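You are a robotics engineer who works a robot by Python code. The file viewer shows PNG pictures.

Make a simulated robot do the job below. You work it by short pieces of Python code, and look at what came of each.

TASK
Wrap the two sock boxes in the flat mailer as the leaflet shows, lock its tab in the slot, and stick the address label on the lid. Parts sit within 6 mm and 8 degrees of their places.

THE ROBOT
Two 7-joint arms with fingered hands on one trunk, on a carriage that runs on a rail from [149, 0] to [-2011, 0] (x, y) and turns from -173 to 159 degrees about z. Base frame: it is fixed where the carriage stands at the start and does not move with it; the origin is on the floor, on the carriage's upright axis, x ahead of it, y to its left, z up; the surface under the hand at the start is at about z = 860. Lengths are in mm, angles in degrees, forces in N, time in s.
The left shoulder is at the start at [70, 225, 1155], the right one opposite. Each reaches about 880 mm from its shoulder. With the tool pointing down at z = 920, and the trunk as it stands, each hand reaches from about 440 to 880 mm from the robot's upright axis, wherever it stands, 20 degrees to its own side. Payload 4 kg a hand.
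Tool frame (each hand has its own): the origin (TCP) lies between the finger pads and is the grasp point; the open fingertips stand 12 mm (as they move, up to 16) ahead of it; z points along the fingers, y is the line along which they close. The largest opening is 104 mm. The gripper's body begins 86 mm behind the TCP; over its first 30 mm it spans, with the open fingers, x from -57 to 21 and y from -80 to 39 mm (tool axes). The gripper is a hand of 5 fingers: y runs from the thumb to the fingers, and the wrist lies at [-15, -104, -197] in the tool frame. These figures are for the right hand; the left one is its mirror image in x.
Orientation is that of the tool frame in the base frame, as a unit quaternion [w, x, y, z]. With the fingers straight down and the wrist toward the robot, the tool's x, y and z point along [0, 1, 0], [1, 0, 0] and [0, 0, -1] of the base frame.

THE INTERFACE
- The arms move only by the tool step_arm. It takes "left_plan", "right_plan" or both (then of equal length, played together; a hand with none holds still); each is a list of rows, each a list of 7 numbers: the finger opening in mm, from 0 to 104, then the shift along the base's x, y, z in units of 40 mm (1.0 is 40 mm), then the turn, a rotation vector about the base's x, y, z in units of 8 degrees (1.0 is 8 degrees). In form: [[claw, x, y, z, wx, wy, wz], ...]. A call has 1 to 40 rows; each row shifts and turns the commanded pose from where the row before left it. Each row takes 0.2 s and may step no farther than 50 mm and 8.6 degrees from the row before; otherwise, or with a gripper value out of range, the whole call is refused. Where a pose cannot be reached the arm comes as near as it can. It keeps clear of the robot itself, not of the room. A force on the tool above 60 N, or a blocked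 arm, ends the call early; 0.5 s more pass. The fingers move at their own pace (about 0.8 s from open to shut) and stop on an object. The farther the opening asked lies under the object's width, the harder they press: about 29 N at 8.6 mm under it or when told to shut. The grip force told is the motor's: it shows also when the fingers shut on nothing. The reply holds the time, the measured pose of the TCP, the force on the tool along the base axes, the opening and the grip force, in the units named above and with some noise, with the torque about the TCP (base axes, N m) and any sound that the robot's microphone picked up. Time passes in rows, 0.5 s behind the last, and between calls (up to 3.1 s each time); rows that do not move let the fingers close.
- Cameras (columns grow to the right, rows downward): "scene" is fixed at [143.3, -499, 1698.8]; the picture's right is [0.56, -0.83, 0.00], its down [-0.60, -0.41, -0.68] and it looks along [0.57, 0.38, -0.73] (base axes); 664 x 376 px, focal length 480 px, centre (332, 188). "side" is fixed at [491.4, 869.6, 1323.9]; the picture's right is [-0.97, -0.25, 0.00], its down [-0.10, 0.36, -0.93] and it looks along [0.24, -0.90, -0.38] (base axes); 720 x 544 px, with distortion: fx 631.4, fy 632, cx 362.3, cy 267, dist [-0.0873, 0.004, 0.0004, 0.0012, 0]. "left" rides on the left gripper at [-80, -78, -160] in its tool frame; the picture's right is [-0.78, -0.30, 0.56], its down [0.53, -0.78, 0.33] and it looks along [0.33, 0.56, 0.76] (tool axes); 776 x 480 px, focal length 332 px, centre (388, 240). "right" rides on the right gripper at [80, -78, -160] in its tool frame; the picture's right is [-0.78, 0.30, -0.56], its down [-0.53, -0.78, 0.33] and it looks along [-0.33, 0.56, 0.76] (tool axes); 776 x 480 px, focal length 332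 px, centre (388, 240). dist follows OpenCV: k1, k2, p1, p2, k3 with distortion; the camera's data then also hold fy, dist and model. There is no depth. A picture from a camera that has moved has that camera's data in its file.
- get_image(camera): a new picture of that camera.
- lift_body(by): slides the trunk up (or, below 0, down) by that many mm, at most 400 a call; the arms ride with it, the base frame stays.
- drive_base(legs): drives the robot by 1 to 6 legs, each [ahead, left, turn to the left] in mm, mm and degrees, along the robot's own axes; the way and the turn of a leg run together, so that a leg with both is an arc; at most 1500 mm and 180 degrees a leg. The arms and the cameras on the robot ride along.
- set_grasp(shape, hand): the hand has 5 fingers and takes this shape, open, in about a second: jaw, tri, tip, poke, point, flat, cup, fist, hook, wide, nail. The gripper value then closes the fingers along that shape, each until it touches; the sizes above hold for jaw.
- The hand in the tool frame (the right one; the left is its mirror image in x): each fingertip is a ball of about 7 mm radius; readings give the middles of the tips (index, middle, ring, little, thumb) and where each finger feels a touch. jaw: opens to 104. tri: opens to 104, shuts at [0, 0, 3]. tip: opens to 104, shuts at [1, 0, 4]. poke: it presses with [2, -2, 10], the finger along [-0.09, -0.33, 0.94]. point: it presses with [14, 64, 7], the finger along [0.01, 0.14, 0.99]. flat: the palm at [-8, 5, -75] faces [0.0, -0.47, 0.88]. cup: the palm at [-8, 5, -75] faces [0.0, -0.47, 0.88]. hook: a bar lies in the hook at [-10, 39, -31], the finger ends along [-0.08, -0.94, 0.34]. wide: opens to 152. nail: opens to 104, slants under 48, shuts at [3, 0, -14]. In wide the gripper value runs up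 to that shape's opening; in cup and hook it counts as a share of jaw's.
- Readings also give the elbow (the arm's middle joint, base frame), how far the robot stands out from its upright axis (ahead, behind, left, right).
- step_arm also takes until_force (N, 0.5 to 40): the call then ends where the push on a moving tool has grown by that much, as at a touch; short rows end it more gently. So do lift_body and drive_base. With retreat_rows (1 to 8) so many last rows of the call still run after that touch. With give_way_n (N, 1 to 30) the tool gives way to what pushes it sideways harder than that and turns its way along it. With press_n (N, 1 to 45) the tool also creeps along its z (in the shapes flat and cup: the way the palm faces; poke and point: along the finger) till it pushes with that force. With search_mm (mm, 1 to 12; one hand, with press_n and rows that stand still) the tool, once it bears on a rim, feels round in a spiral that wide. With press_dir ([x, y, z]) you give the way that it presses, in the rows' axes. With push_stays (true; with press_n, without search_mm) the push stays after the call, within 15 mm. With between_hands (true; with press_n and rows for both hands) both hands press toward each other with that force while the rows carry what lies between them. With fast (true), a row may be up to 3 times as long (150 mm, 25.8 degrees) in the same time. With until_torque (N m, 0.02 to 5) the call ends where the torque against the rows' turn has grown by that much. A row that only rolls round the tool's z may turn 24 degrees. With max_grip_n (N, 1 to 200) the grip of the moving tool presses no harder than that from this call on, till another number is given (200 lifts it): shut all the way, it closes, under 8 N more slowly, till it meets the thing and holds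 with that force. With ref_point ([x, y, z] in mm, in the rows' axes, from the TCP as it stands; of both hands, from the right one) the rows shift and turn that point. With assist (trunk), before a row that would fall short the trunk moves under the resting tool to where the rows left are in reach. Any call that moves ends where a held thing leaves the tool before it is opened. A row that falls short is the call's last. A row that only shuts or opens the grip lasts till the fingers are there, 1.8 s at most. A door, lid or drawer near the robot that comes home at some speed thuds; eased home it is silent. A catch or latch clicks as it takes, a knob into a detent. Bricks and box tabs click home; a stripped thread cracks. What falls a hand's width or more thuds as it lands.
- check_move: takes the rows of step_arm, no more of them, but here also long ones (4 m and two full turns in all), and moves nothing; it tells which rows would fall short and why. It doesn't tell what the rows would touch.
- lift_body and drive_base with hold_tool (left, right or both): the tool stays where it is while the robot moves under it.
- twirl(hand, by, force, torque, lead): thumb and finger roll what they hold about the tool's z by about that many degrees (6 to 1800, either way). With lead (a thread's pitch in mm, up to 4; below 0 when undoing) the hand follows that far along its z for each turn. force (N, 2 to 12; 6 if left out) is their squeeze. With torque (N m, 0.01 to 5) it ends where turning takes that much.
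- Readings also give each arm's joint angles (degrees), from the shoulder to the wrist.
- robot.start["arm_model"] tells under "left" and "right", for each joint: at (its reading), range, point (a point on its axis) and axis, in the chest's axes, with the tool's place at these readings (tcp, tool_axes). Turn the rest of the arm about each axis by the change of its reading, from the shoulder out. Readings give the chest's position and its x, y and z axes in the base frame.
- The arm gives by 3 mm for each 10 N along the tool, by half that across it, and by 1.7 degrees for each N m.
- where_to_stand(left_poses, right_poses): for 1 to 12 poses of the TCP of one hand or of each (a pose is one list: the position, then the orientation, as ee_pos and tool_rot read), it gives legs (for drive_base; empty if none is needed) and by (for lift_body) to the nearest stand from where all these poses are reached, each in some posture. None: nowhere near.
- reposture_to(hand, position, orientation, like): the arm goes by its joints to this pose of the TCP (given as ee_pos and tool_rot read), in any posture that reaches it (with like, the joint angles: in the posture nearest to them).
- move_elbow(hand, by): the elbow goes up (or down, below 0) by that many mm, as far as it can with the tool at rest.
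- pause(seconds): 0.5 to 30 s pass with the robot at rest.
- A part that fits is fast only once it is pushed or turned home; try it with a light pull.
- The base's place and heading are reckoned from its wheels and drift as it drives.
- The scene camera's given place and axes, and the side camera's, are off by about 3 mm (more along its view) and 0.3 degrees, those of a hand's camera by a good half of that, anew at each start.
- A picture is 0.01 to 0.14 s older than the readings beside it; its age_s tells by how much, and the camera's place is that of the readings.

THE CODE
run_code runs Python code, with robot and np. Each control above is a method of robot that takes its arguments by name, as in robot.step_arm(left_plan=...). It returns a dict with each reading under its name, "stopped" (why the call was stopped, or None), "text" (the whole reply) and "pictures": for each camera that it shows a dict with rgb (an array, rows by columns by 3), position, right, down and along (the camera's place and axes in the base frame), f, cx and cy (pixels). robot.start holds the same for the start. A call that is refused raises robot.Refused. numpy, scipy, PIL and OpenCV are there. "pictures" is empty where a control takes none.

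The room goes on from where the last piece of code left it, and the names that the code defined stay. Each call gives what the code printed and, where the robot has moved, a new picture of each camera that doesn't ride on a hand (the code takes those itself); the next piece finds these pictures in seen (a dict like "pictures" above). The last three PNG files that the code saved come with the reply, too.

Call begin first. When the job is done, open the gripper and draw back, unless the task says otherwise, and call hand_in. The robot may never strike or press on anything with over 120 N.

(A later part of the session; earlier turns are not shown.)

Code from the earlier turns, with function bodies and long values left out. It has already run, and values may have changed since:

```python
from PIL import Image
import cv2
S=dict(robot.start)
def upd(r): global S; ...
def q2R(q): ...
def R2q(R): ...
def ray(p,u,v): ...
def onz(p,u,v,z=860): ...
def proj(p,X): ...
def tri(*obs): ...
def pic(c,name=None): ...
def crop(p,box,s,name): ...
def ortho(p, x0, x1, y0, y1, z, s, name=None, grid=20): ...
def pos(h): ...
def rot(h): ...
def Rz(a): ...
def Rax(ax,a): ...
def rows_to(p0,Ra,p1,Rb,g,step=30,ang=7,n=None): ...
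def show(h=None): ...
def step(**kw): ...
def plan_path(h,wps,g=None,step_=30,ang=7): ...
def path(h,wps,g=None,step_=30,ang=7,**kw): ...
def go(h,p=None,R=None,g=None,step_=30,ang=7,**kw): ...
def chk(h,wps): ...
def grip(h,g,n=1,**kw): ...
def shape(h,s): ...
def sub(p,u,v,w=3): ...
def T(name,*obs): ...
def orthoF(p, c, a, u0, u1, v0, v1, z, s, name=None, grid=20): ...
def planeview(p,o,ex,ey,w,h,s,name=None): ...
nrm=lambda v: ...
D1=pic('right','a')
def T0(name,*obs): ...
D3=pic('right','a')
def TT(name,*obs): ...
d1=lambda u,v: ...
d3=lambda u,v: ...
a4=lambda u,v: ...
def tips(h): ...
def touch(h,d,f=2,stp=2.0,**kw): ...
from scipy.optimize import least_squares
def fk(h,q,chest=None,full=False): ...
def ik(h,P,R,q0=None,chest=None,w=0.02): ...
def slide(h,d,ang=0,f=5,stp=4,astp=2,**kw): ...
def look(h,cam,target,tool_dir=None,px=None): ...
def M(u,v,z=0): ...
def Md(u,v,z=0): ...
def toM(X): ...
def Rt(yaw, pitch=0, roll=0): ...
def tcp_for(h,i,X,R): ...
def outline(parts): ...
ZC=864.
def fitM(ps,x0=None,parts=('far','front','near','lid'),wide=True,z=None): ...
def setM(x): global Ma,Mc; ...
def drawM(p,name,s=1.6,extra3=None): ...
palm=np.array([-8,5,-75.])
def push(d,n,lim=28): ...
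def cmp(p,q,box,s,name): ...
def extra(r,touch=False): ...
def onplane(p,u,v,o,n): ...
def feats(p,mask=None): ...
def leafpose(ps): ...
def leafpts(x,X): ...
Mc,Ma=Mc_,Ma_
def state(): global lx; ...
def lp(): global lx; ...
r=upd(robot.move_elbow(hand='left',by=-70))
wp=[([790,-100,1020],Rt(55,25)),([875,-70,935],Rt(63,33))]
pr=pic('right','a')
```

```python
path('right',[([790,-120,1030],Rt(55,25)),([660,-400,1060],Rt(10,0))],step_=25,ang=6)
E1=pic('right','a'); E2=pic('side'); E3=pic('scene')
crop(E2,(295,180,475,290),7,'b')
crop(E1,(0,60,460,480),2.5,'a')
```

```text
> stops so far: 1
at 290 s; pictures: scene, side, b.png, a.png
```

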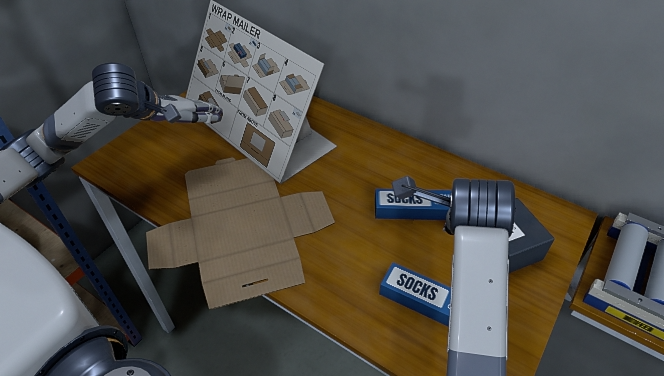

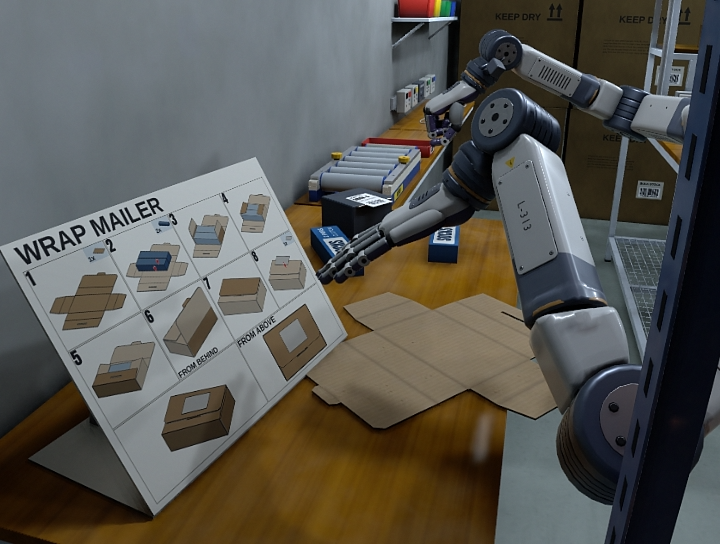

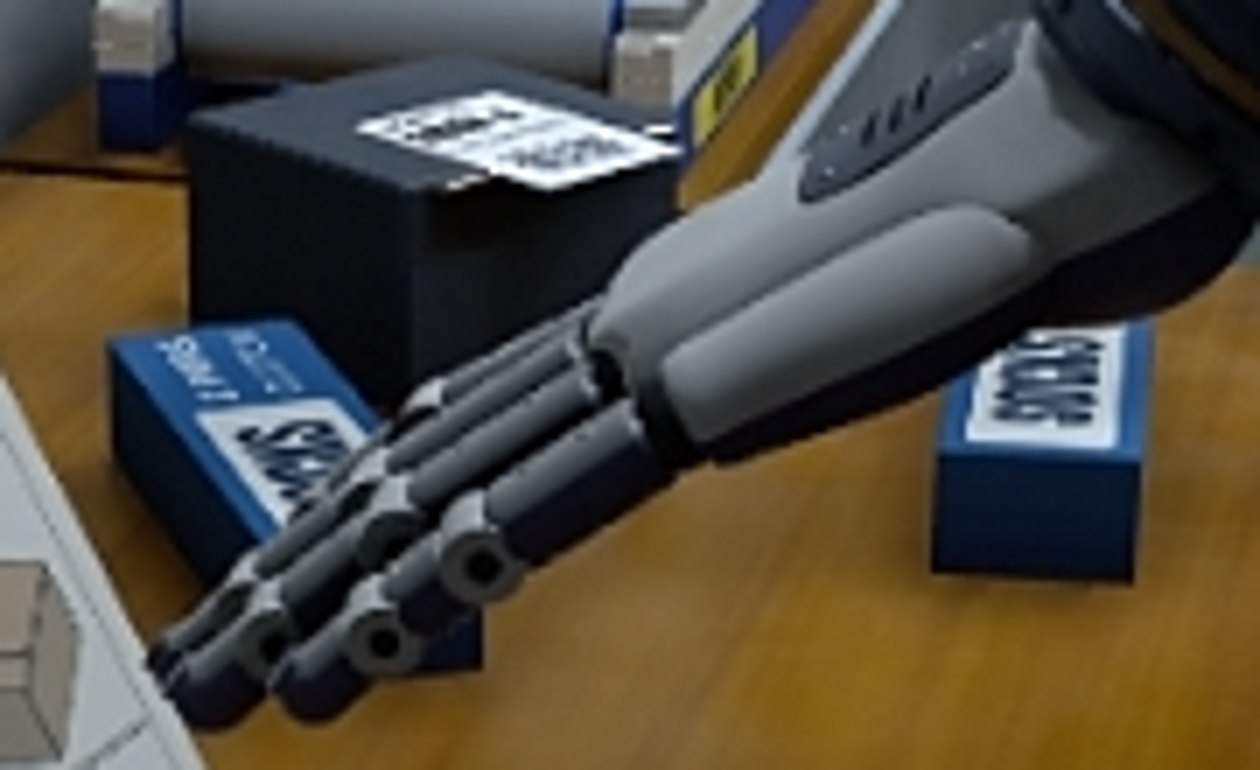

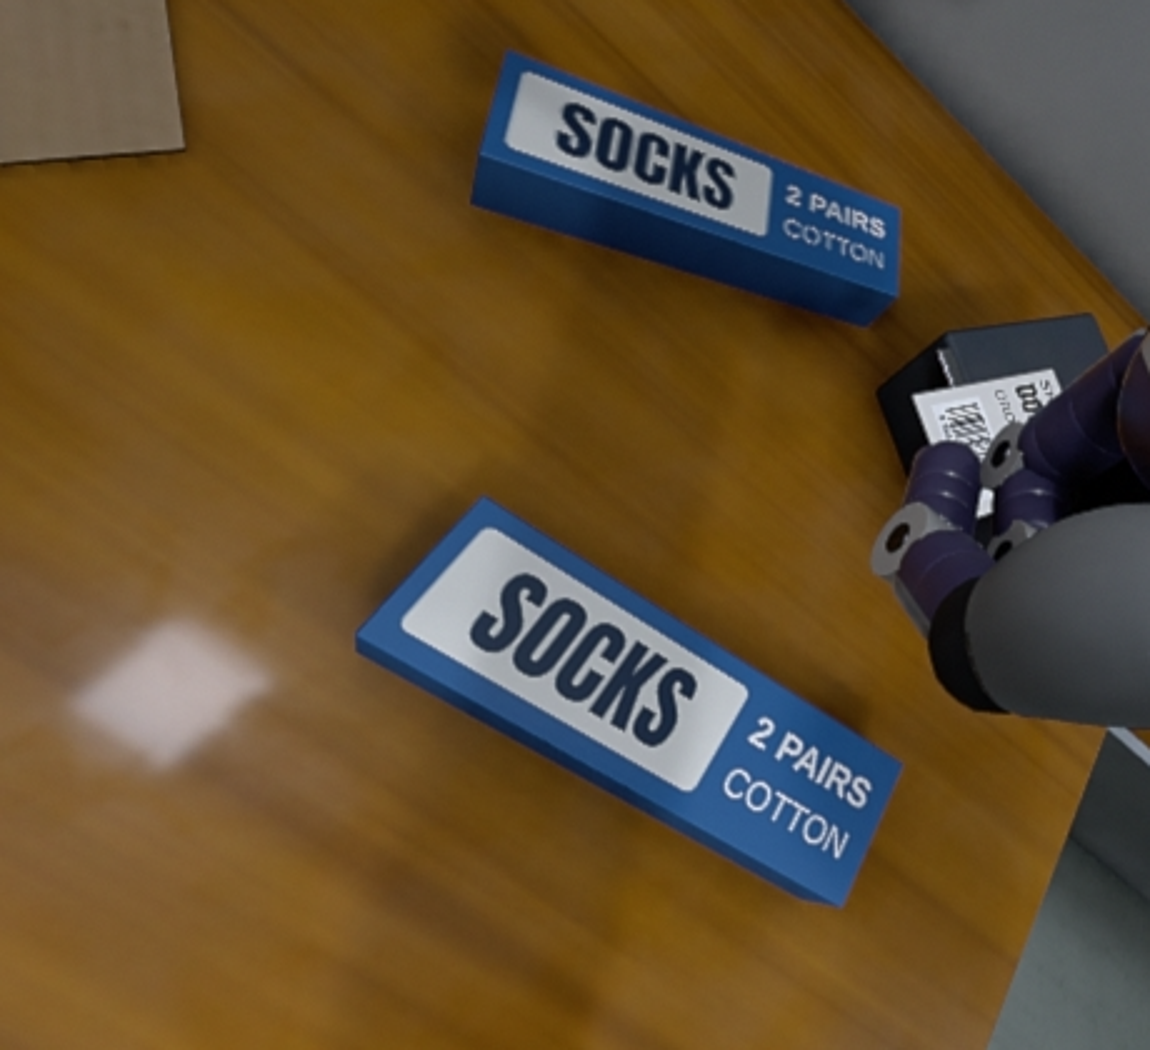

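```python
e1=lambda u,v:(u/2.5,60+v/2.5)
ZT=861.5
def height(p,top,bot):
    B=onz(p,*bot,ZT); zs=np.arange(890,920,0.1); e=[np.linalg.norm(onz(p,*top,z)[:2]-B[:2]) for z in zs]; return zs[np.argmin(e)]-ZT
print('h',height(E1,e1(479,153),e1(471,205)),height(E1,e1(898,296),e1(868,327)),height(E2,(295+1143/7,180+461/7),(295+1134/7,180+583/7)),height(D1,(38/3,10),(73/3,133/3)))
def rect(p,pts,z):
    b=np.array([onz(p,*q,z) for q in pts]); e=(b[1]-b[0]+b[2]-b[3])/2; w=(b[0]-b[3]+b[1]-b[2])/2
    a=np.degrees(np.arctan2(e[1],e[0])); print(b.mean(0),round(np.linalg.norm(e),1),round(np.linalg.norm(w),1),round(a,1),round(np.degrees(np.arctan2(w[1],w[0]))-90,1)); return b.mean(0),a
for z in (901,903,905):
    bxA=rect(E1,[e1(484,495),e1(904,766),e1(840,908),e1(356,633)],z)
    bxB=rect(E1,[e1(508,50),e1(901,210),e1(898,296),e1(479,153)],z)
    rect(D3,[(672/3,595/3),(1076/3,934/3),(1001/3,1061/3),(539/3,706/3)],z)
```

```text
h 36.90000000000191 35.00000000000148 36.700000000001864 35.80000000000166
[ 644.  -387.8  901. ] 190.4 56.5 -84.9 -85.3
[ 842.4 -257.8  901. ] 191.5 56.2 -57.4 -58.3
[ 642.6 -386.9  901. ] 190.1 56.6 -84.7 -84.4
[ 643.6 -387.5  903. ] 189.2 56.2 -84.9 -85.3
[ 840.7 -258.3  903. ] 190.3 55.9 -57.4 -58.3
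[ 641.8 -386.8  903. ] 189.0 56.2 -84.7 -84.4
[ 643.1 -387.1  905. ] 188.1 55.8 -84.9 -85.3
[ 839.  -258.8  905. ] 189.1 55.5 -57.4 -58.3
[ 641.  -386.7  905. ] 187.9 55.9 -84.7 -84.4
at 290 s; pictures: none, as the robot has not moved
```

```python
bxA=rect(E1,[e1(484,495),e1(904,766),e1(840,908),e1(356,633)],898)
bxB=rect(E1,[e1(508,50),e1(901,210),e1(898,296),e1(479,153)],898)
def extra(r,touch=False):
    known=('time_s','left_ee','right_ee','left_tool','right_tool','left_wrist','right_wrist','left_finger_','right_finger_','left_shape','right_shape','left_fingertips','right_fingertips','left_joint','right_joint','left_elbow','right_elbow','trunk travel','robot x','stands out','chest','left joints allow','right joints allow','left_mean','right_mean','stops so far')
    if not touch: known+=('left_touch','right_touch','left_still','right_still')
    for l in r['text'].split('\n'):
        if not l.startswith(known) and l.strip(): print('   >',l)
shape('right','jaw')
R=Rt(bxA[1]+90); P=bxA[0]+R[:,0]*6; P[2]=880
path('right',[(P+[0,0,70],R),(P,R)],g=90,step_=15)
r=grip('right',30,1,max_grip_n=15); r=grip('right',30,3); extra(r,True); show('right')
PA=pos('right').copy()
go('right',pos('right')+[0,0,70],R,step_=12)
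r=upd(robot.pause(seconds=0.6)); print(S['right_mean force'])
pr=pic('right','a')
```

```text
[ 644.7 -388.3  898. ] 192.2 57.1 -84.9 -85.3
[ 845.  -257.1  898. ] 193.3 56.8 -57.4 -58.3
   > right_touch: [[6.4, 29.1, 4.5], [-11.1, 27.3, 4.1], [-27.9, 26.2, 0.4], -, [0.8, -29.5, 2.5]]
right pos [ 643.  -383.1  880.2] F [0.4, 0.8, 0.1] T [0.02, 0.04, 0.03] gap 50.5 gf 15.4 J [49.8, 73.8, -57.1, 105.9, 60.6, -53.7, 30.5]
[-0.06, 0.1, -1.38]
at 299 s; pictures: scene, side, a.png
```

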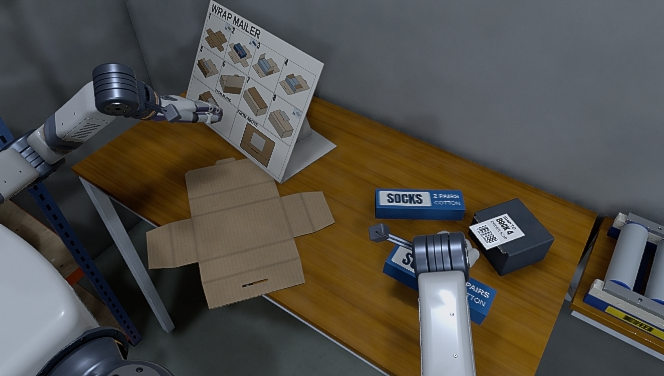

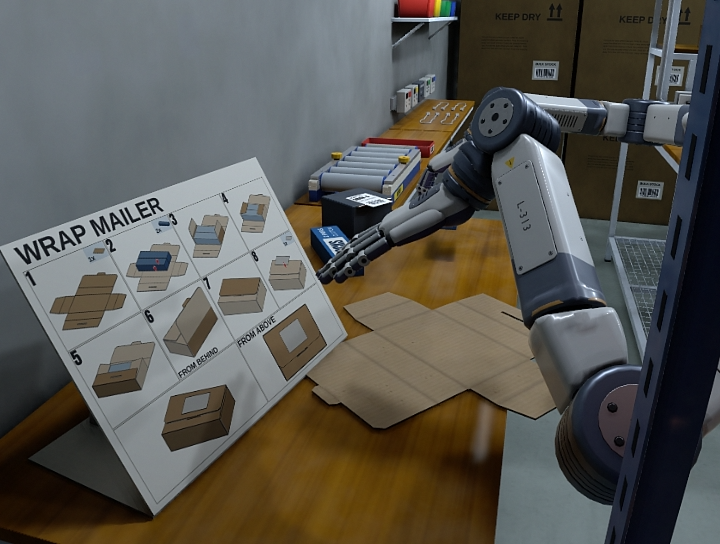

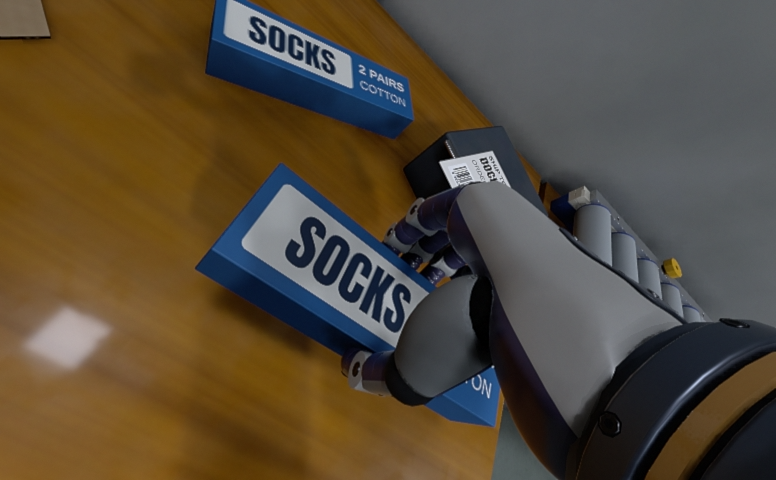

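```python
def boxfit(p,corners,ztop):
    # corners: list of (u,v,(a,b)) a along length, b across, in box frame
    W=np.array([onz(p,u,v,ztop)[:2] for u,v,_ in corners]); Q=np.array([q for _,_,q in corners],float)
    f=lambda x:(Q@Rz(x[2])[:2,:2].T+x[:2]-W).ravel()
    s=min([least_squares(f,[*W.mean(0),a]) for a in (-90,0,90)],key=lambda s:s.cost); print('box',s.x,'res',s.fun); return s.x
zt=pos('right')[2]+18
bx=boxfit(pr,[(281.5,163.5,(-96,28.5)),(195,268,(-96,-28.5)),(494,425,(96,-28.5))],zt)
offA=rot('right').T@(np.array([bx[0],bx[1],zt])-pos('right')); yaw_now=np.degrees(np.arctan2(rot('right')[1,1],rot('right')[0,1])); dA=bx[2]-yaw_now
print(offA,dA)
r=upd(robot.drive_base(legs=[[-80,0,0]])); extra(r); print(S['robot x, y, heading'],S['stands out'])
go('left',[590,250,1010],Rt(0)); print(S['left_elbow'],S['stands out'])
R=Rt(-38-dA)
path('right',[([560,-200,980],Rt(25)),([570,-10,980],R)],step_=20,ang=5)
pr=pic('right'); pl=pic('left')
x=fitM([pl,pic('scene')],[577,40,-38]); print(x); x=fitM([pr],x,wide=False); print(x); setM(x); drawM(pr,'a',1.4)
```

```text
box [ 637.8 -382.9  -87.3] res [ -3.    6.8   4.4   6.9  -1.4 -13.7]
[  0.1  -6.7 -18. ] -92.38988124068105
[7.7, 1.3, 0.0] [636.0, 2241.0, 501.0, 620.0]
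[294.4, 459.0, 1035.2] [697.0, 2240.0, 539.0, 621.0]
[579.5  38.4 -37.9]
[577.8  40.2 -38.2]
at 307 s; pictures: scene, side, a.png
```

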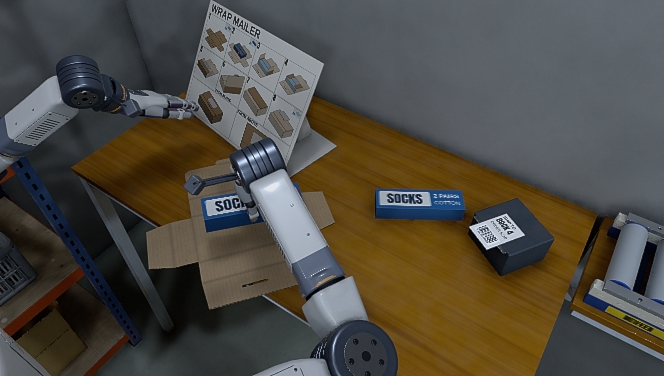

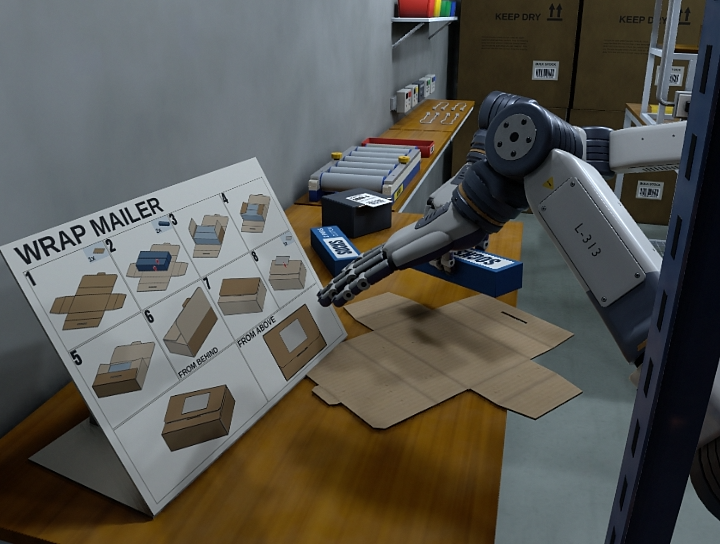

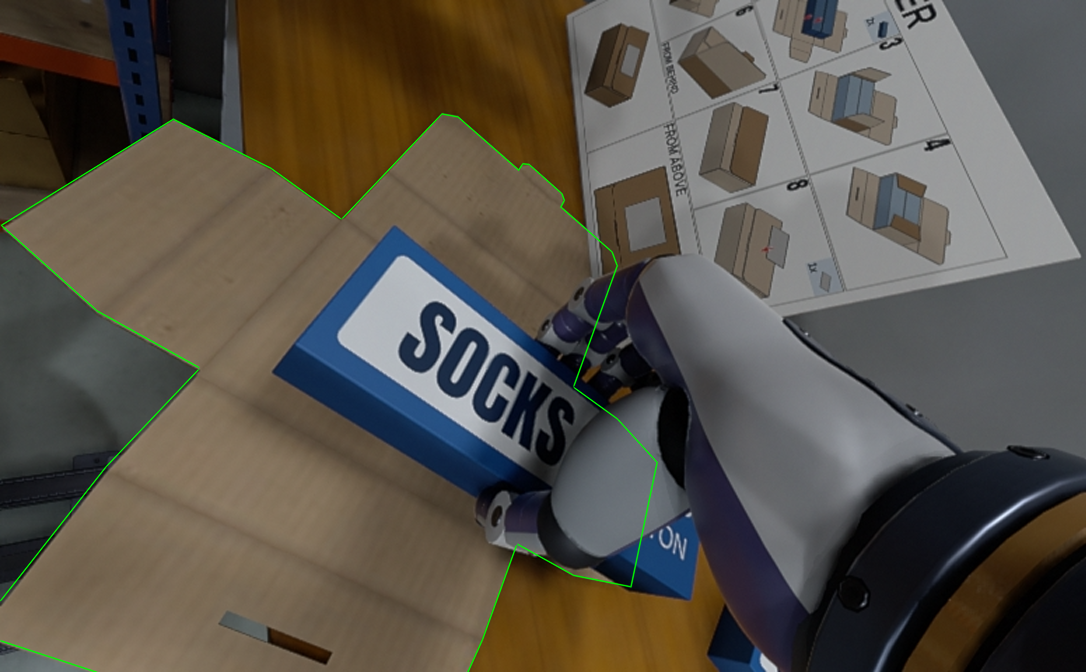

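```python
BL_,BW_,BH_=192.,57.,36.5
def box3(p,obs,x0):
    Q=np.array([q for _,_,q in obs],float)*[BL_/2,BW_/2,BH_/2]; uv=np.array([(u,v) for u,v,_ in obs])
    f=lambda x:(proj(p,Q@Rz(x[3]).T+x[:3])-uv).ravel()
    s=least_squares(f,x0); print('box',s.x,'res',s.fun); return s.x
k=1.4
bx=box3(pr,[(394/k,226/k,(-1,1,1)),(297/k,342/k,(-1,-1,1)),(273/k,372/k,(-1,-1,-1)),(691/k,599/k,(1,-1,-1))],[*pos('right'),-38])
def yawof(h): return np.degrees(np.arctan2(rot(h)[1,1],rot(h)[0,1]))
offA=rot('right').T@(bx[:3]-pos('right')); dA=bx[3]-yawof('right'); print(offA,dA)
R=Rt(Ma-dA); P=M(0,29.5,864+BH_/2)-R@offA; print(P)
path('right',[(P+[0,0,40],R),(P+[0,0,8],R)],step_=12)
touch('right',[0,0,-14],3,1)
pr=pic('right'); drawM(pr,'a',1.4)
```

```text
box [574.  -17.3 993.2 -36.6] res [  4.2 -10.5  -1.6   2.6   3.2   6.9  -7.5   0.2]
[ -8.3  -5.  -13.6] -91.1800392378791
[592.4  72.4 868.6]
   > stopped in row 3 (right hand): the force on the tool changed by as much as was asked; the commanded pose now lies on the row's line, as far along as the tool got
touch: stopped in row 3 (right hand): the force on the tool changed by as much as was asked; the commanded pose now lies on the row's line, as far along as the tool got [593.6  72.3 889.2] F [-0.4, 0.6, 2.8]
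at 311 s; pictures: scene, side, a.png
```

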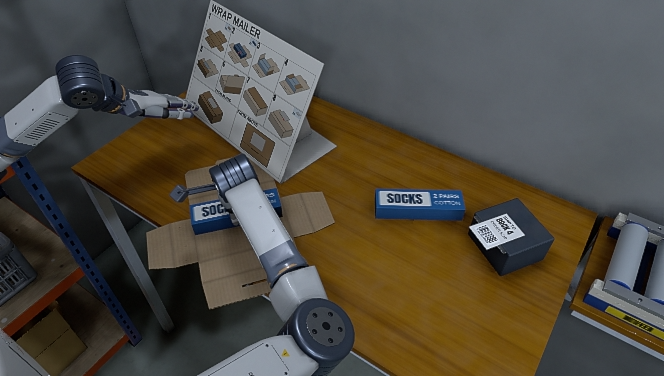

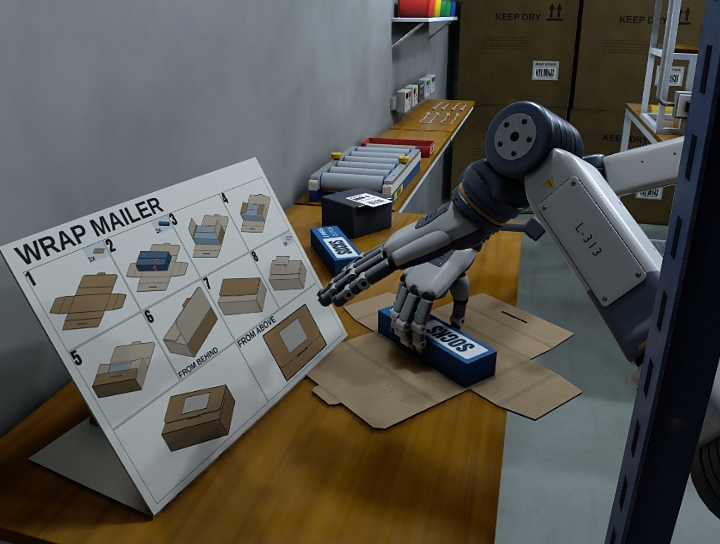

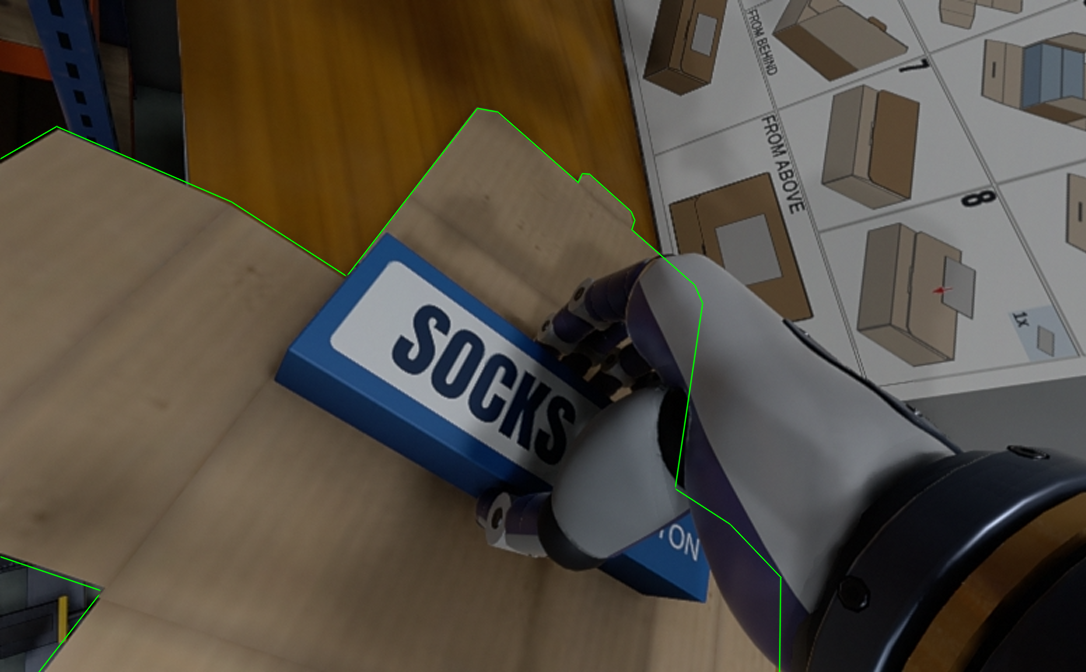

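```python
grip('right',80,1); grip('right',80,1)
go('right',pos('right')+[0,0,60],step_=12)
go('right',[590,-60,1000],Rt(40))
pr=pic('right'); x=fitM([pr],wide=False); print(x); setM(x)
def boxedges(u,v,a=0,z0=None):
    z0=ZC if z0 is None else z0
    c=[np.array([sx*BL_/2,sy*BW_/2]) @ Rz(a)[:2,:2].T+[u,v] for sx,sy in [(-1,1),(1,1),(1,-1),(-1,-1),(-1,1)]]
    return [[M(*q,z0+BH_) for q in c],[M(*q,z0) for q in c]]
drawM(pr,'a',1.6,extra3=boxedges(0,29.5))
```

```text
[578.7  39.6 -38. ]
at 316 s; pictures: scene, side, a.png
```

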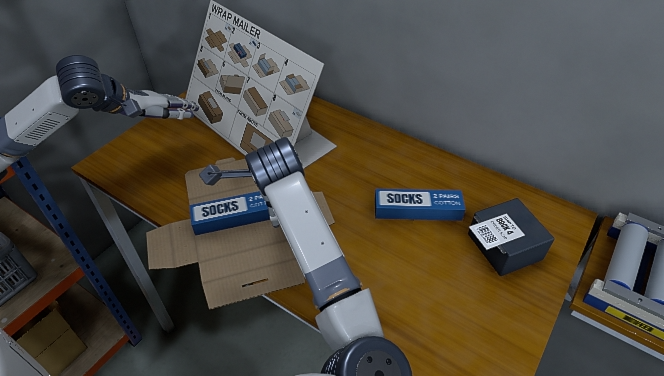

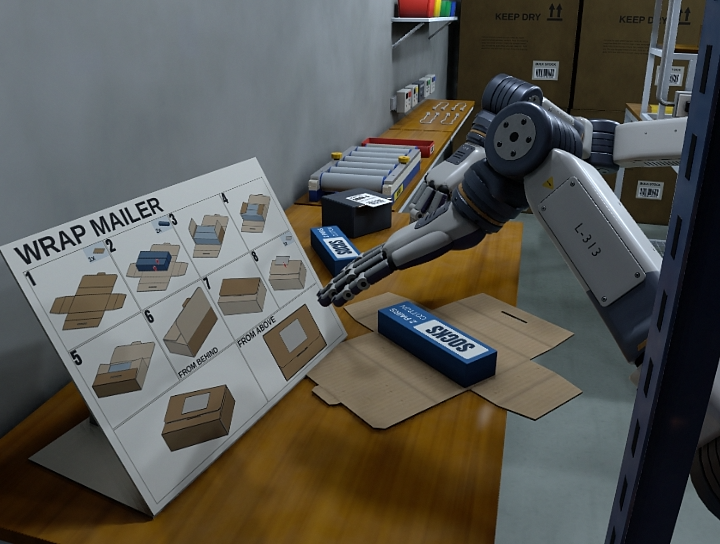

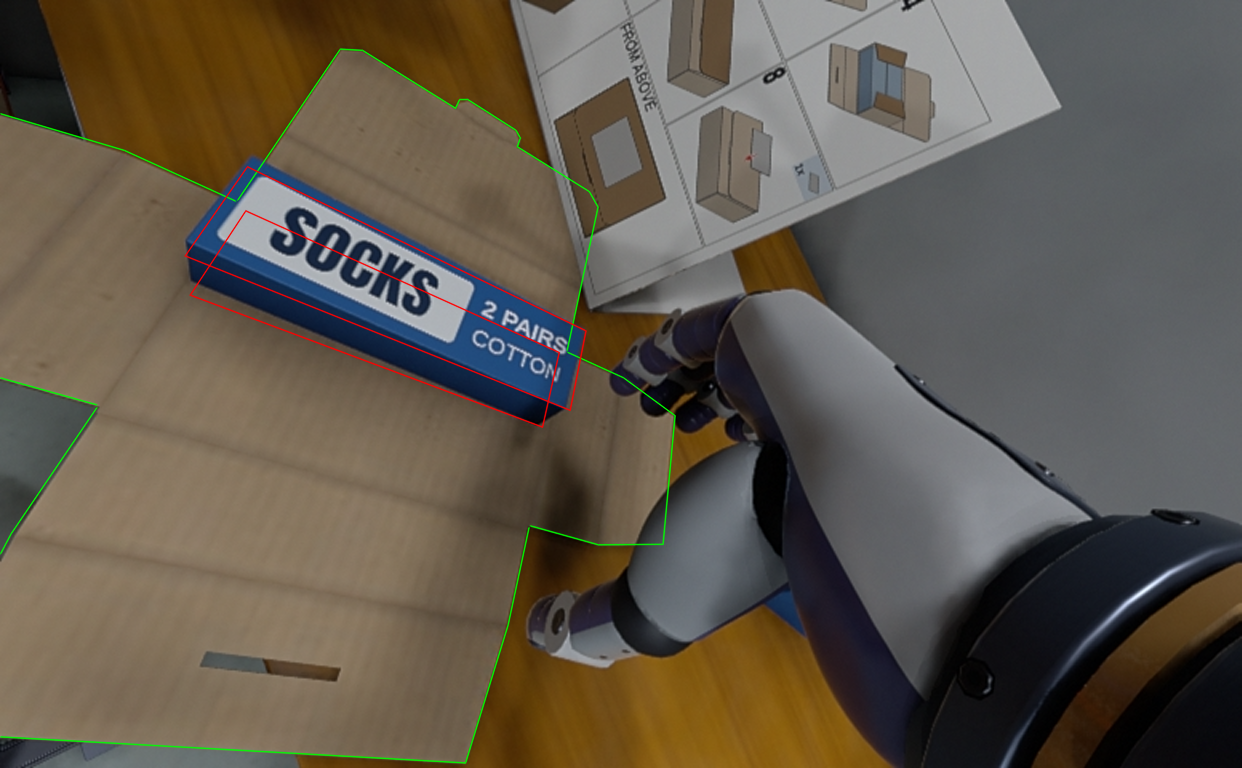

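```python
shape('right','flat')
Rf=Rt(0,20)
Pp=M(-25,30,901)-Rf@palm
print(Pp,ik('right',Pp,Rf), toM(Pp+np.array(S['right_fingertips'])@Rf.T))
Rf=Rt(-12,24); Pp=M(-35,30,901)-Rf@palm
print(Pp,ik('right',Pp,Rf), toM(Pp+np.array(S['right_fingertips'])@Rf.T))
path('right',[(Pp+[0,-30,90],Rf),(Pp+[0,0,30],Rf)],step_=20,ang=5)
r=step(right_plan=[[104,0,0,-3/40,0,0,0]]*5)
r=step(right_plan=[[104,0,0,0,0,0,0]]*12,press_n=22,press_dir=[0,0,-1],push_stays=True); extra(r,True)
show('right'); print(toM(tips('right')))
Rl=Rt(-15,0)
Pl=tcp_for('left',1,[738,150,886],Rl); print(Pl,ik('left',Pl,Rl), 'cam',Pl+Rl@np.array([-80,-78,-160]),'rcam',pos('right')+rot('right')@np.array([80,-78,-160]),'rwrist',pos('right')+rot('right')@np.array([-15,-104,-197]))
chk('left',[(Pl+[-30,20,60],Rl),(Pl+[-4,0,0],Rl),(Pl+[70,-10,0],Rl)])
lp()
```

```text
[598.4  86.6 828.8] (array([ 47.4,   4. , -71.7,  89.8,  -8. , -83. ,  72.6]), np.float64(0.003109442965274191), np.float64(27.02496227184585)) [[ 44.4 108.4 883.6]
 [ 65.   95.7 876.6]
 [ 70.2  74.2 880.1]
 [ 65.2  41.8 885.2]
 [-15.8 107.6 890.6]]
[596.6  87.2 830.5] (array([ 40.7,  -3.9, -66.3,  84.5, -23.8, -90.2,  74.5]), np.float64(0.004774541182278895), np.float64(19.095144651324894)) [[ 50.   92.7 890.8]
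 [ 68.   76.2 884.4]
 [ 68.4  53.9 887.3]
 [ 56.5  23.2 890.7]
 [ -9.3 104.3 894.5]]
   > right_still pressing with: 22
   > right_touch: [-, -, [-33.3, 96.9, -22.1], [-54.8, 73.9, -32.7], [22.4, 4.5, -65.4]]
right pos [599.6  88.1 838.2] F [2.4, -0.7, 22.6] T [-0.48, -0.53, 0.06] gap 95.8 gf 0.1 J [57.2, -0.2, -85.6, 84.3, -5.7, -95.0, 91.5]
[[ 49.9  93.9 902.4]
 [ 70.1  79.4 901.9]
 [ 71.8  56.4 904.2]
 [ 56.9  24.7 904.2]
 [ -3.8 100.5 904.6]]
[632.4 166.8 866.7] (array([ 64.9,  42.8, -71.6,  96.6,  49.2, -63.2,  40.4]), np.float64(0.0005862815801294094), np.float64(47.39628641110217)) cam [ 536.4  109.7 1026.7] rcam [479.7 196.1 947.9] rwrist [421.1 111.6 970.3]
every row is in reach
left fingertips at the last pose, as now bent (base frame): [[793.0, 121.0, 891.0], [809.0, 141.0, 885.0], [807.0, 163.0, 890.0], [790.0, 191.0, 902.0], [748.0, 104.0, 913.0]]
n [680, 271] shift BR [-69.5 -18.7   0. ] rot [0.02, 0.01, -5.46] corners BR,BL,backR,backL [[730.2, 50.3, 866.5], [811.1, 462.5, 866.6], [925.9, 13.6, 862.0], [1006.5, 425.8, 862.1]]
at 325 s; pictures: scene, side
```

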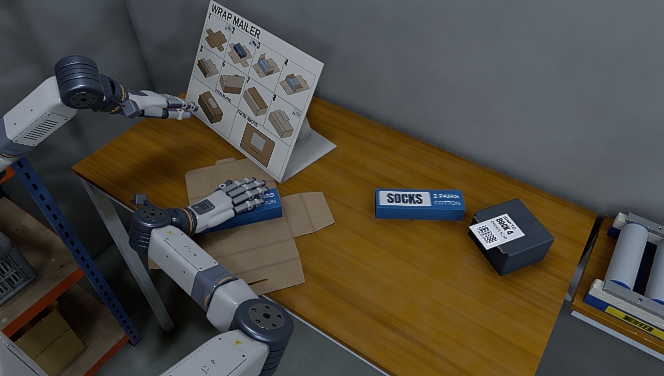

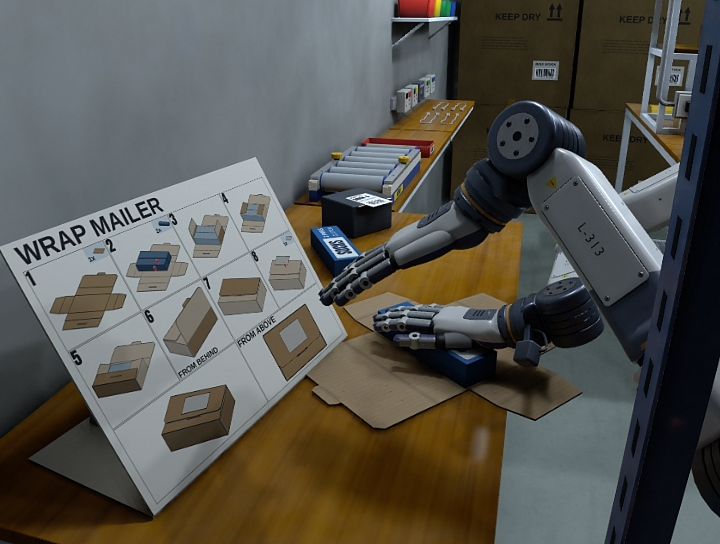

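```python
Rl=Rt(-22,-3)
Pl=tcp_for('left',1,[748,195,886],Rl); print(Pl,ik('left',Pl,Rl))
path('left',[(Pl+[-25,20,70],Rl),(Pl+[-4,0,0],Rl)],step_=15,ang=5)
show()
touch('left',[22,-3,0],2,1.5); lp()
for k in range(4):
    push([2.5,-0.4,-0.5],1); lp()
    if np.linalg.norm(S['left_mean force'])>15: break
```

```text
[644.5 224.9 872.3] (array([ 65.2,  46.8, -68.2,  89.7,  62.5, -60.7,  19.7]), np.float64(0.00045512275302795203), np.float64(54.28249897092691))
left pos [641.5 226.1 872.5] F [0.5, -0.8, 0.1] T [0.0, 0.01, -0.01] gap 96.1 gf 0.1 J [48.2, 38.7, -40.9, 90.5, 51.0, -73.8, 10.7]
right pos [599.2  88.  837.6] F [2.1, -1.4, 22.5] T [-0.52, -0.75, -0.01] gap 95.8 gf 0.1 J [57.3, -0.1, -85.8, 84.5, -6.0, -95.0, 91.6]
   > stopped in row 13 (left hand): the force on the tool changed by as much as was asked; the commanded pose now lies on the row's line, as far along as the tool got
touch: stopped in row 13 (left hand): the force on the tool changed by as much as was asked; the commanded pose now lies on the row's line, as far along as the tool got [658.3 223.5 873.5] F [-2.4, 0.8, 2.0]
n [628, 285] shift BR [-69.6 -18.8   1.8] rot [0.08, 0.55, -5.5] corners BR,BL,backR,backL [[730.0, 50.2, 868.3], [811.2, 462.4, 868.4], [925.7, 13.3, 861.9], [1006.5, 425.5, 861.9]]
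[658.5 223.8 872.7] [-5.25, 0.85, 3.49] [598.9  89.  839.4] [3.35, -0.37, 20.61]
n [633, 275] shift BR [-69.5 -18.8   3.3] rot [0.16, 0.98, -5.51] corners BR,BL,backR,backL [[730.2, 50.1, 869.8], [811.4, 462.3, 869.9], [925.7, 13.2, 861.8], [1006.7, 425.4, 861.9]]
[660.9 224.  873.3] [-10.92, 2.25, 6.51] [598.9  88.6 839.8] [4.83, -0.99, 20.8]
n [636, 255] shift BR [-69.4 -18.8   4. ] rot [0.2, 1.19, -5.53] corners BR,BL,backR,backL [[730.3, 50.1, 870.4], [811.7, 462.2, 870.6], [925.8, 13.2, 861.8], [1006.9, 425.3, 861.9]]
[661.4 221.6 874.2] [-14.93, 2.96, 6.98] [598.5  88.6 839.5] [5.58, -0.48, 20.81]
n [620, 295] shift BR [-68.9 -19.3   4.7] rot [0.19, 1.35, -5.69] corners BR,BL,backR,backL [[730.8, 49.7, 871.2], [813.4, 461.5, 871.1], [926.2, 12.1, 861.9], [1008.5, 424.0, 861.9]]
at 335 s; pictures: scene, side
```

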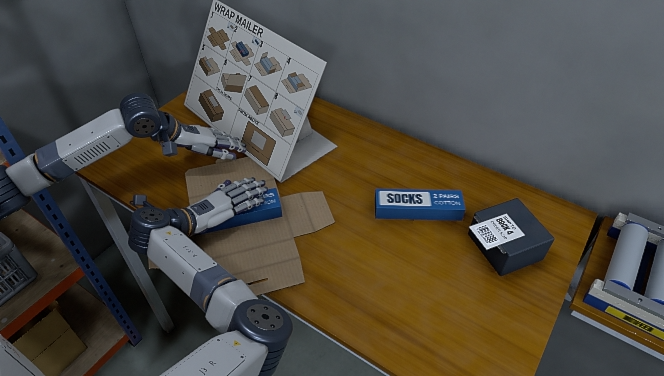

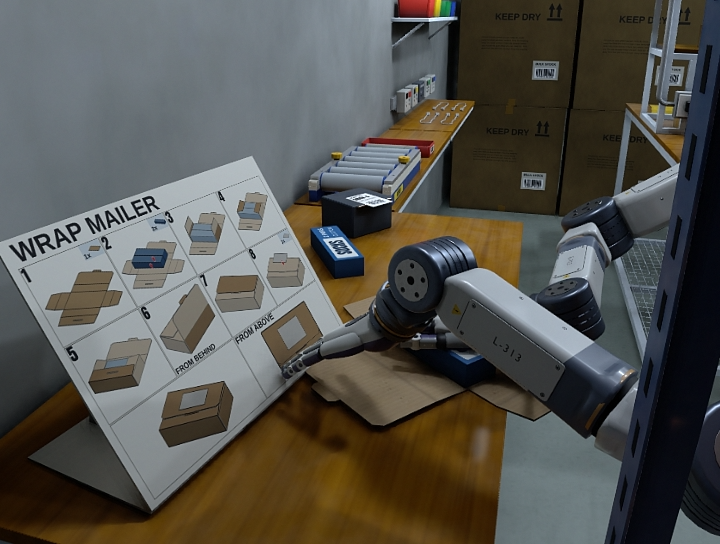

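```python
r=step(left_plan=[[104,-3/40,0.5/40,0.5/40,0,0,0]]*4+[[104,-10/40,0,8/40,0,0,0]]*2)
lp()
go('left',[560,200,1040],Rt(0,5),step_=20)
r=step(right_plan=[[104,0,0,5/40,0,0,0]]*6+[[104,0,-10/40,15/40,0,0,0]]*4)
go('right',[600,-200,1010],Rt(25))
shape('right','jaw')
print(S['left_elbow'],S['stands out'])
r=upd(robot.move_elbow(hand='left',by=-60)); extra(r); print(S['left_elbow'],S['stands out'])
r=upd(robot.drive_base(legs=[[82,0,0]])); extra(r); print(S['robot x, y, heading'],S['stands out'])
go('right',[740,-330,1000],Rt(25))
E1=pic('right'); 
def ov(p,name,polys,s=1.6):
    im=cv2.resize(p['rgb'],None,fx=s,fy=s,interpolation=cv2.INTER_CUBIC)
    for o in polys:
        uv=proj(p,o)*s; cv2.polylines(im,[np.int32(uv*16-8)],False,(255,0,0),1,cv2.LINE_AA,4)
    Image.fromarray(im).save(name+'.png')
def boxW(c,a,z0):
    q=[Rz(a)[:2,:2]@[sx*BL_/2,sy*BW_/2]+c[:2] for sx,sy in [(-1,1),(1,1),(1,-1),(-1,-1),(-1,1)]]
    return [[[*x,z0+BH_] for x in q],[[*x,z0] for x in q]]
ov(E1,'a',boxW(bxB[0],bxB[1],ZT))
```

```text
n [656, 306] shift BR [-68.8 -19.    0.1] rot [-0.01, -0.02, -5.86] corners BR,BL,backR,backL [[730.9, 50.0, 866.6], [814.6, 461.6, 866.5], [926.3, 11.9, 862.1], [1009.8, 423.5, 862.1]]
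  pos err [ 1.5  0.7 -2.7]
[314.4, 432.8, 1029.3] [676.0, 2240.0, 509.0, 552.0]
[327.2, 371.4, 970.2] [670.0, 2240.0, 442.0, 553.0]
[91.8, -0.2, -0.0] [671.0, 2323.0, 443.0, 552.0]
  pos err [-2.6  0.9  1.9]
at 350 s; pictures: scene, side, a.png
```

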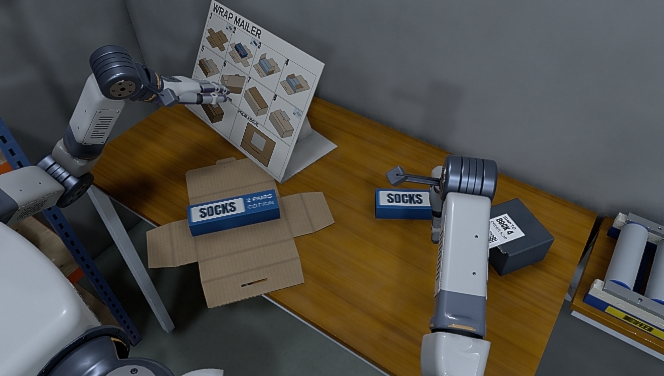

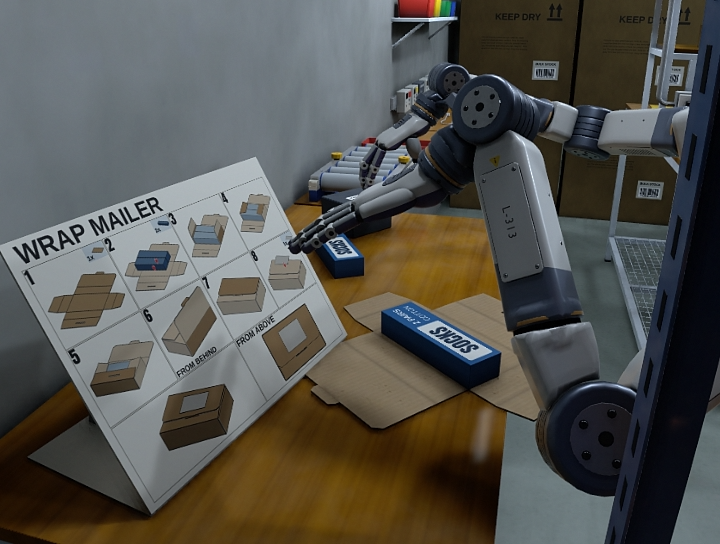

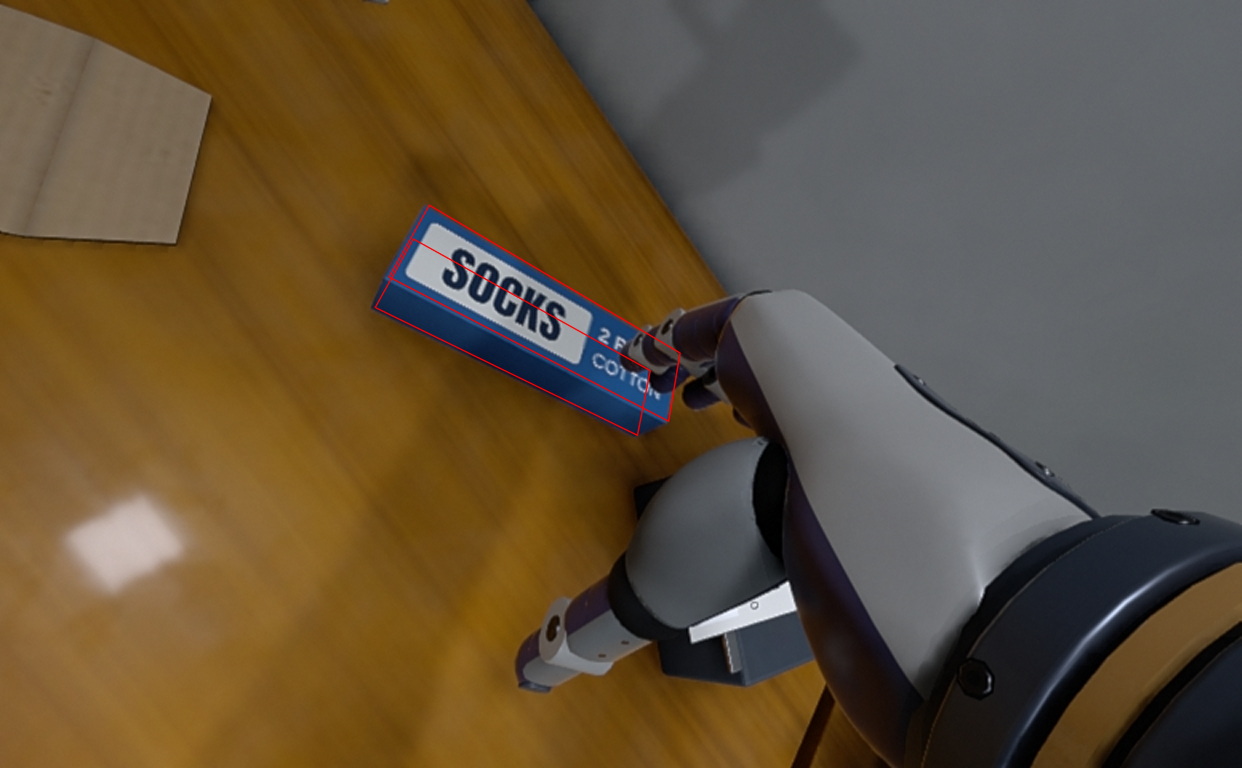

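```python
R=Rt(bxB[1]+90); P=bxB[0]+R[:,0]*1; P[2]=879
print(ik('right',P,R))
path('right',[(P+[0,0,70],R),(P,R)],g=90,step_=15)
r=grip('right',30,1,max_grip_n=25); r=grip('right',30,3); extra(r,True); show('right')
go('right',pos('right')+[0,0,70],R,step_=12)
go('right',[720,-180,975],Rt(40),step_=20)
r=upd(robot.drive_base(legs=[[-60,0,0]])); extra(r); print(S['robot x, y, heading'],S['stands out'])
pr=pic('right'); ov(pr,'a',boxW(pos('right')-rot('right')[:,0],yawof('right')-90,pos('right')[2]-17.5))
```

```text
(array([ 68.8,  30.3, -56. ,  50.1,  74.8, -60. , -22.4]), np.float64(0.0005699182887494708), np.float64(48.13289686637356))
   > right_touch: [[6.1, 27.8, 4.5], [-10.9, 26.4, 3.7], [-26.7, 24.8, -0.2], [-42.5, 24.5, -12.7], [1.0, -29.5, 3.1]]
right pos [ 844.8 -255.8  878.7] F [0.7, -0.5, -0.2] T [0.01, 0.05, 0.01] gap 46.3 gf 24.9 J [68.5, 29.8, -55.1, 49.5, 74.0, -60.1, -22.8]
[32.8, -3.2, 0.3] [695.0, 2263.0, 443.0, 528.0]
at 361 s; pictures: scene, side, a.png
```

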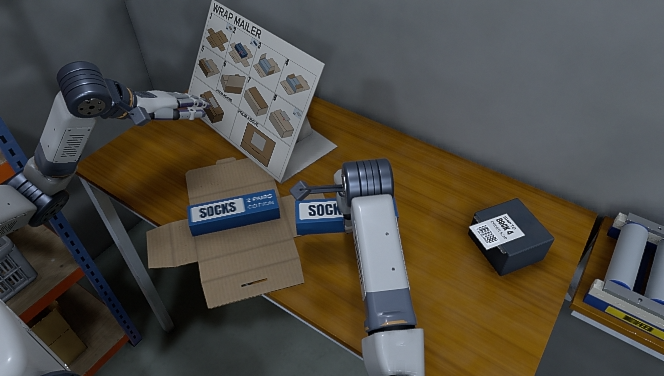

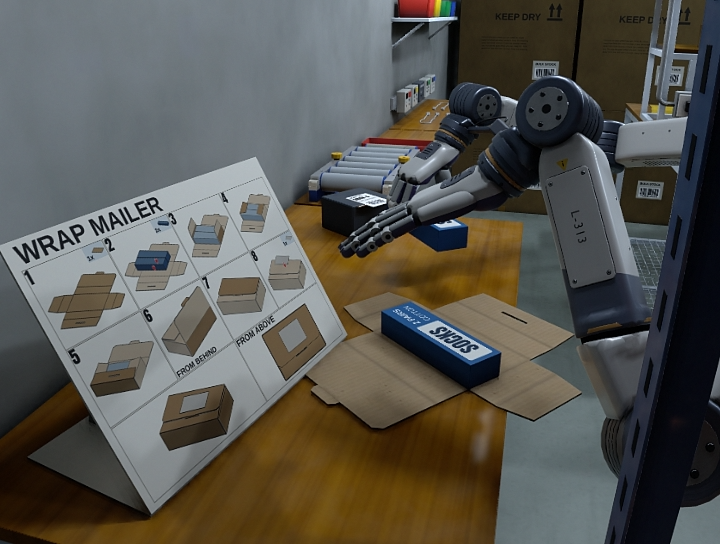

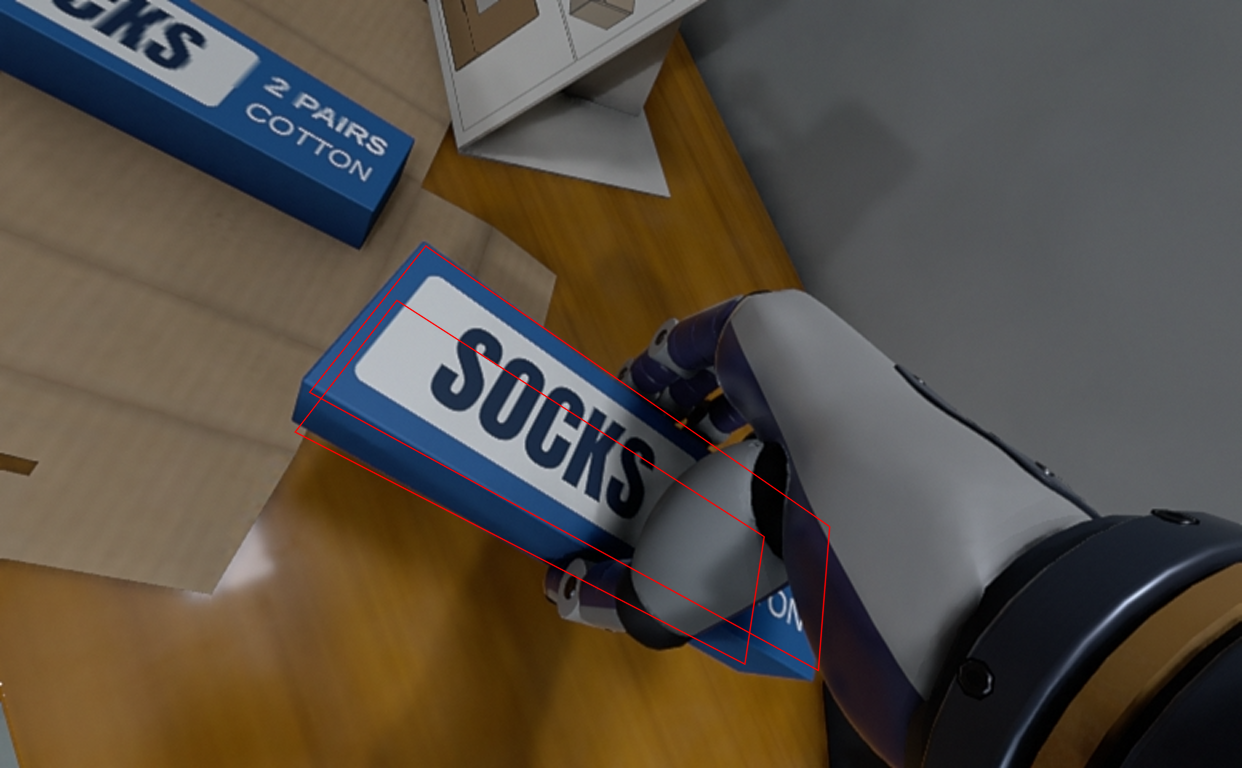

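```python
pl=pic('left'); x=fitM([pl],wide=False,parts=('lid','near')); print(x,fitM([pic('scene')],wide=False))
Rl=Rt(-20,12)
Pl=tcp_for('left',1,M(-58,28,907),Rl); q=ik('left',Pl,Rl); print(Pl,q,fk('left',q[0],full=True)[2][3])
print(toM(Pl+np.array(S['left_fingertips'])@Rl.T))
chk('left',[(Pl+[30,10,70],Rl),(Pl+[0,0,15],Rl),(Pl+[0,0,-10],Rl)])
Rr=Rt(70); PB=np.array([640,170,892.]); print(ik('right',PB,Rr),ik('right',PB+[70,-10,0],Rr))
chk('right',[([600,-50,985],Rt(55)),([620,150,975],Rr),(PB,Rr),(PB+[70,-10,0],Rr)])
```

```text
[580.1  38.3 -38.1] [581.7  39.4 -38.4]
[452.4 120.9 865.7] (array([ 39.5,  54.6, -66.1, 141.3,  15.7, -72.8,  61.4]), np.float64(0.00807522190226977), np.float64(2.6701563983307324)) [240.6 491.5 999.3]
[[ -61.3    1.8  909.8]
 [ -58.    28.   907. ]
 [ -72.7   45.1  910. ]
 [-103.9   59.6  916.6]
 [ -93.8  -37.9  923.1]]
every row is in reach
left fingertips at the last pose, as now bent (base frame): [[530.0, 79.0, 901.0], [548.0, 96.0, 897.0], [547.0, 119.0, 900.0], [531.0, 149.0, 907.0], [479.0, 67.0, 914.0]]
(array([ 76.1,  -2. , -78.1,  57.3,  80.7, -56.6, -14.9]), np.float64(0.003075940894308423), np.float64(20.98630585455736)) (array([ 79.6, -15.2, -71.9,  22.1,  90.2, -58.5, -40.7]), np.float64(0.03772841299237676), np.float64(7.7829354295186945))
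every row is in reach
right fingertips at the last pose, as now bent (base frame): [[717.0, 191.0, 887.0], [733.0, 185.0, 887.0], [749.0, 180.0, 891.0], [762.0, 174.0, 903.0], [700.0, 127.0, 888.0]]
at 361 s; pictures: scene, side
```

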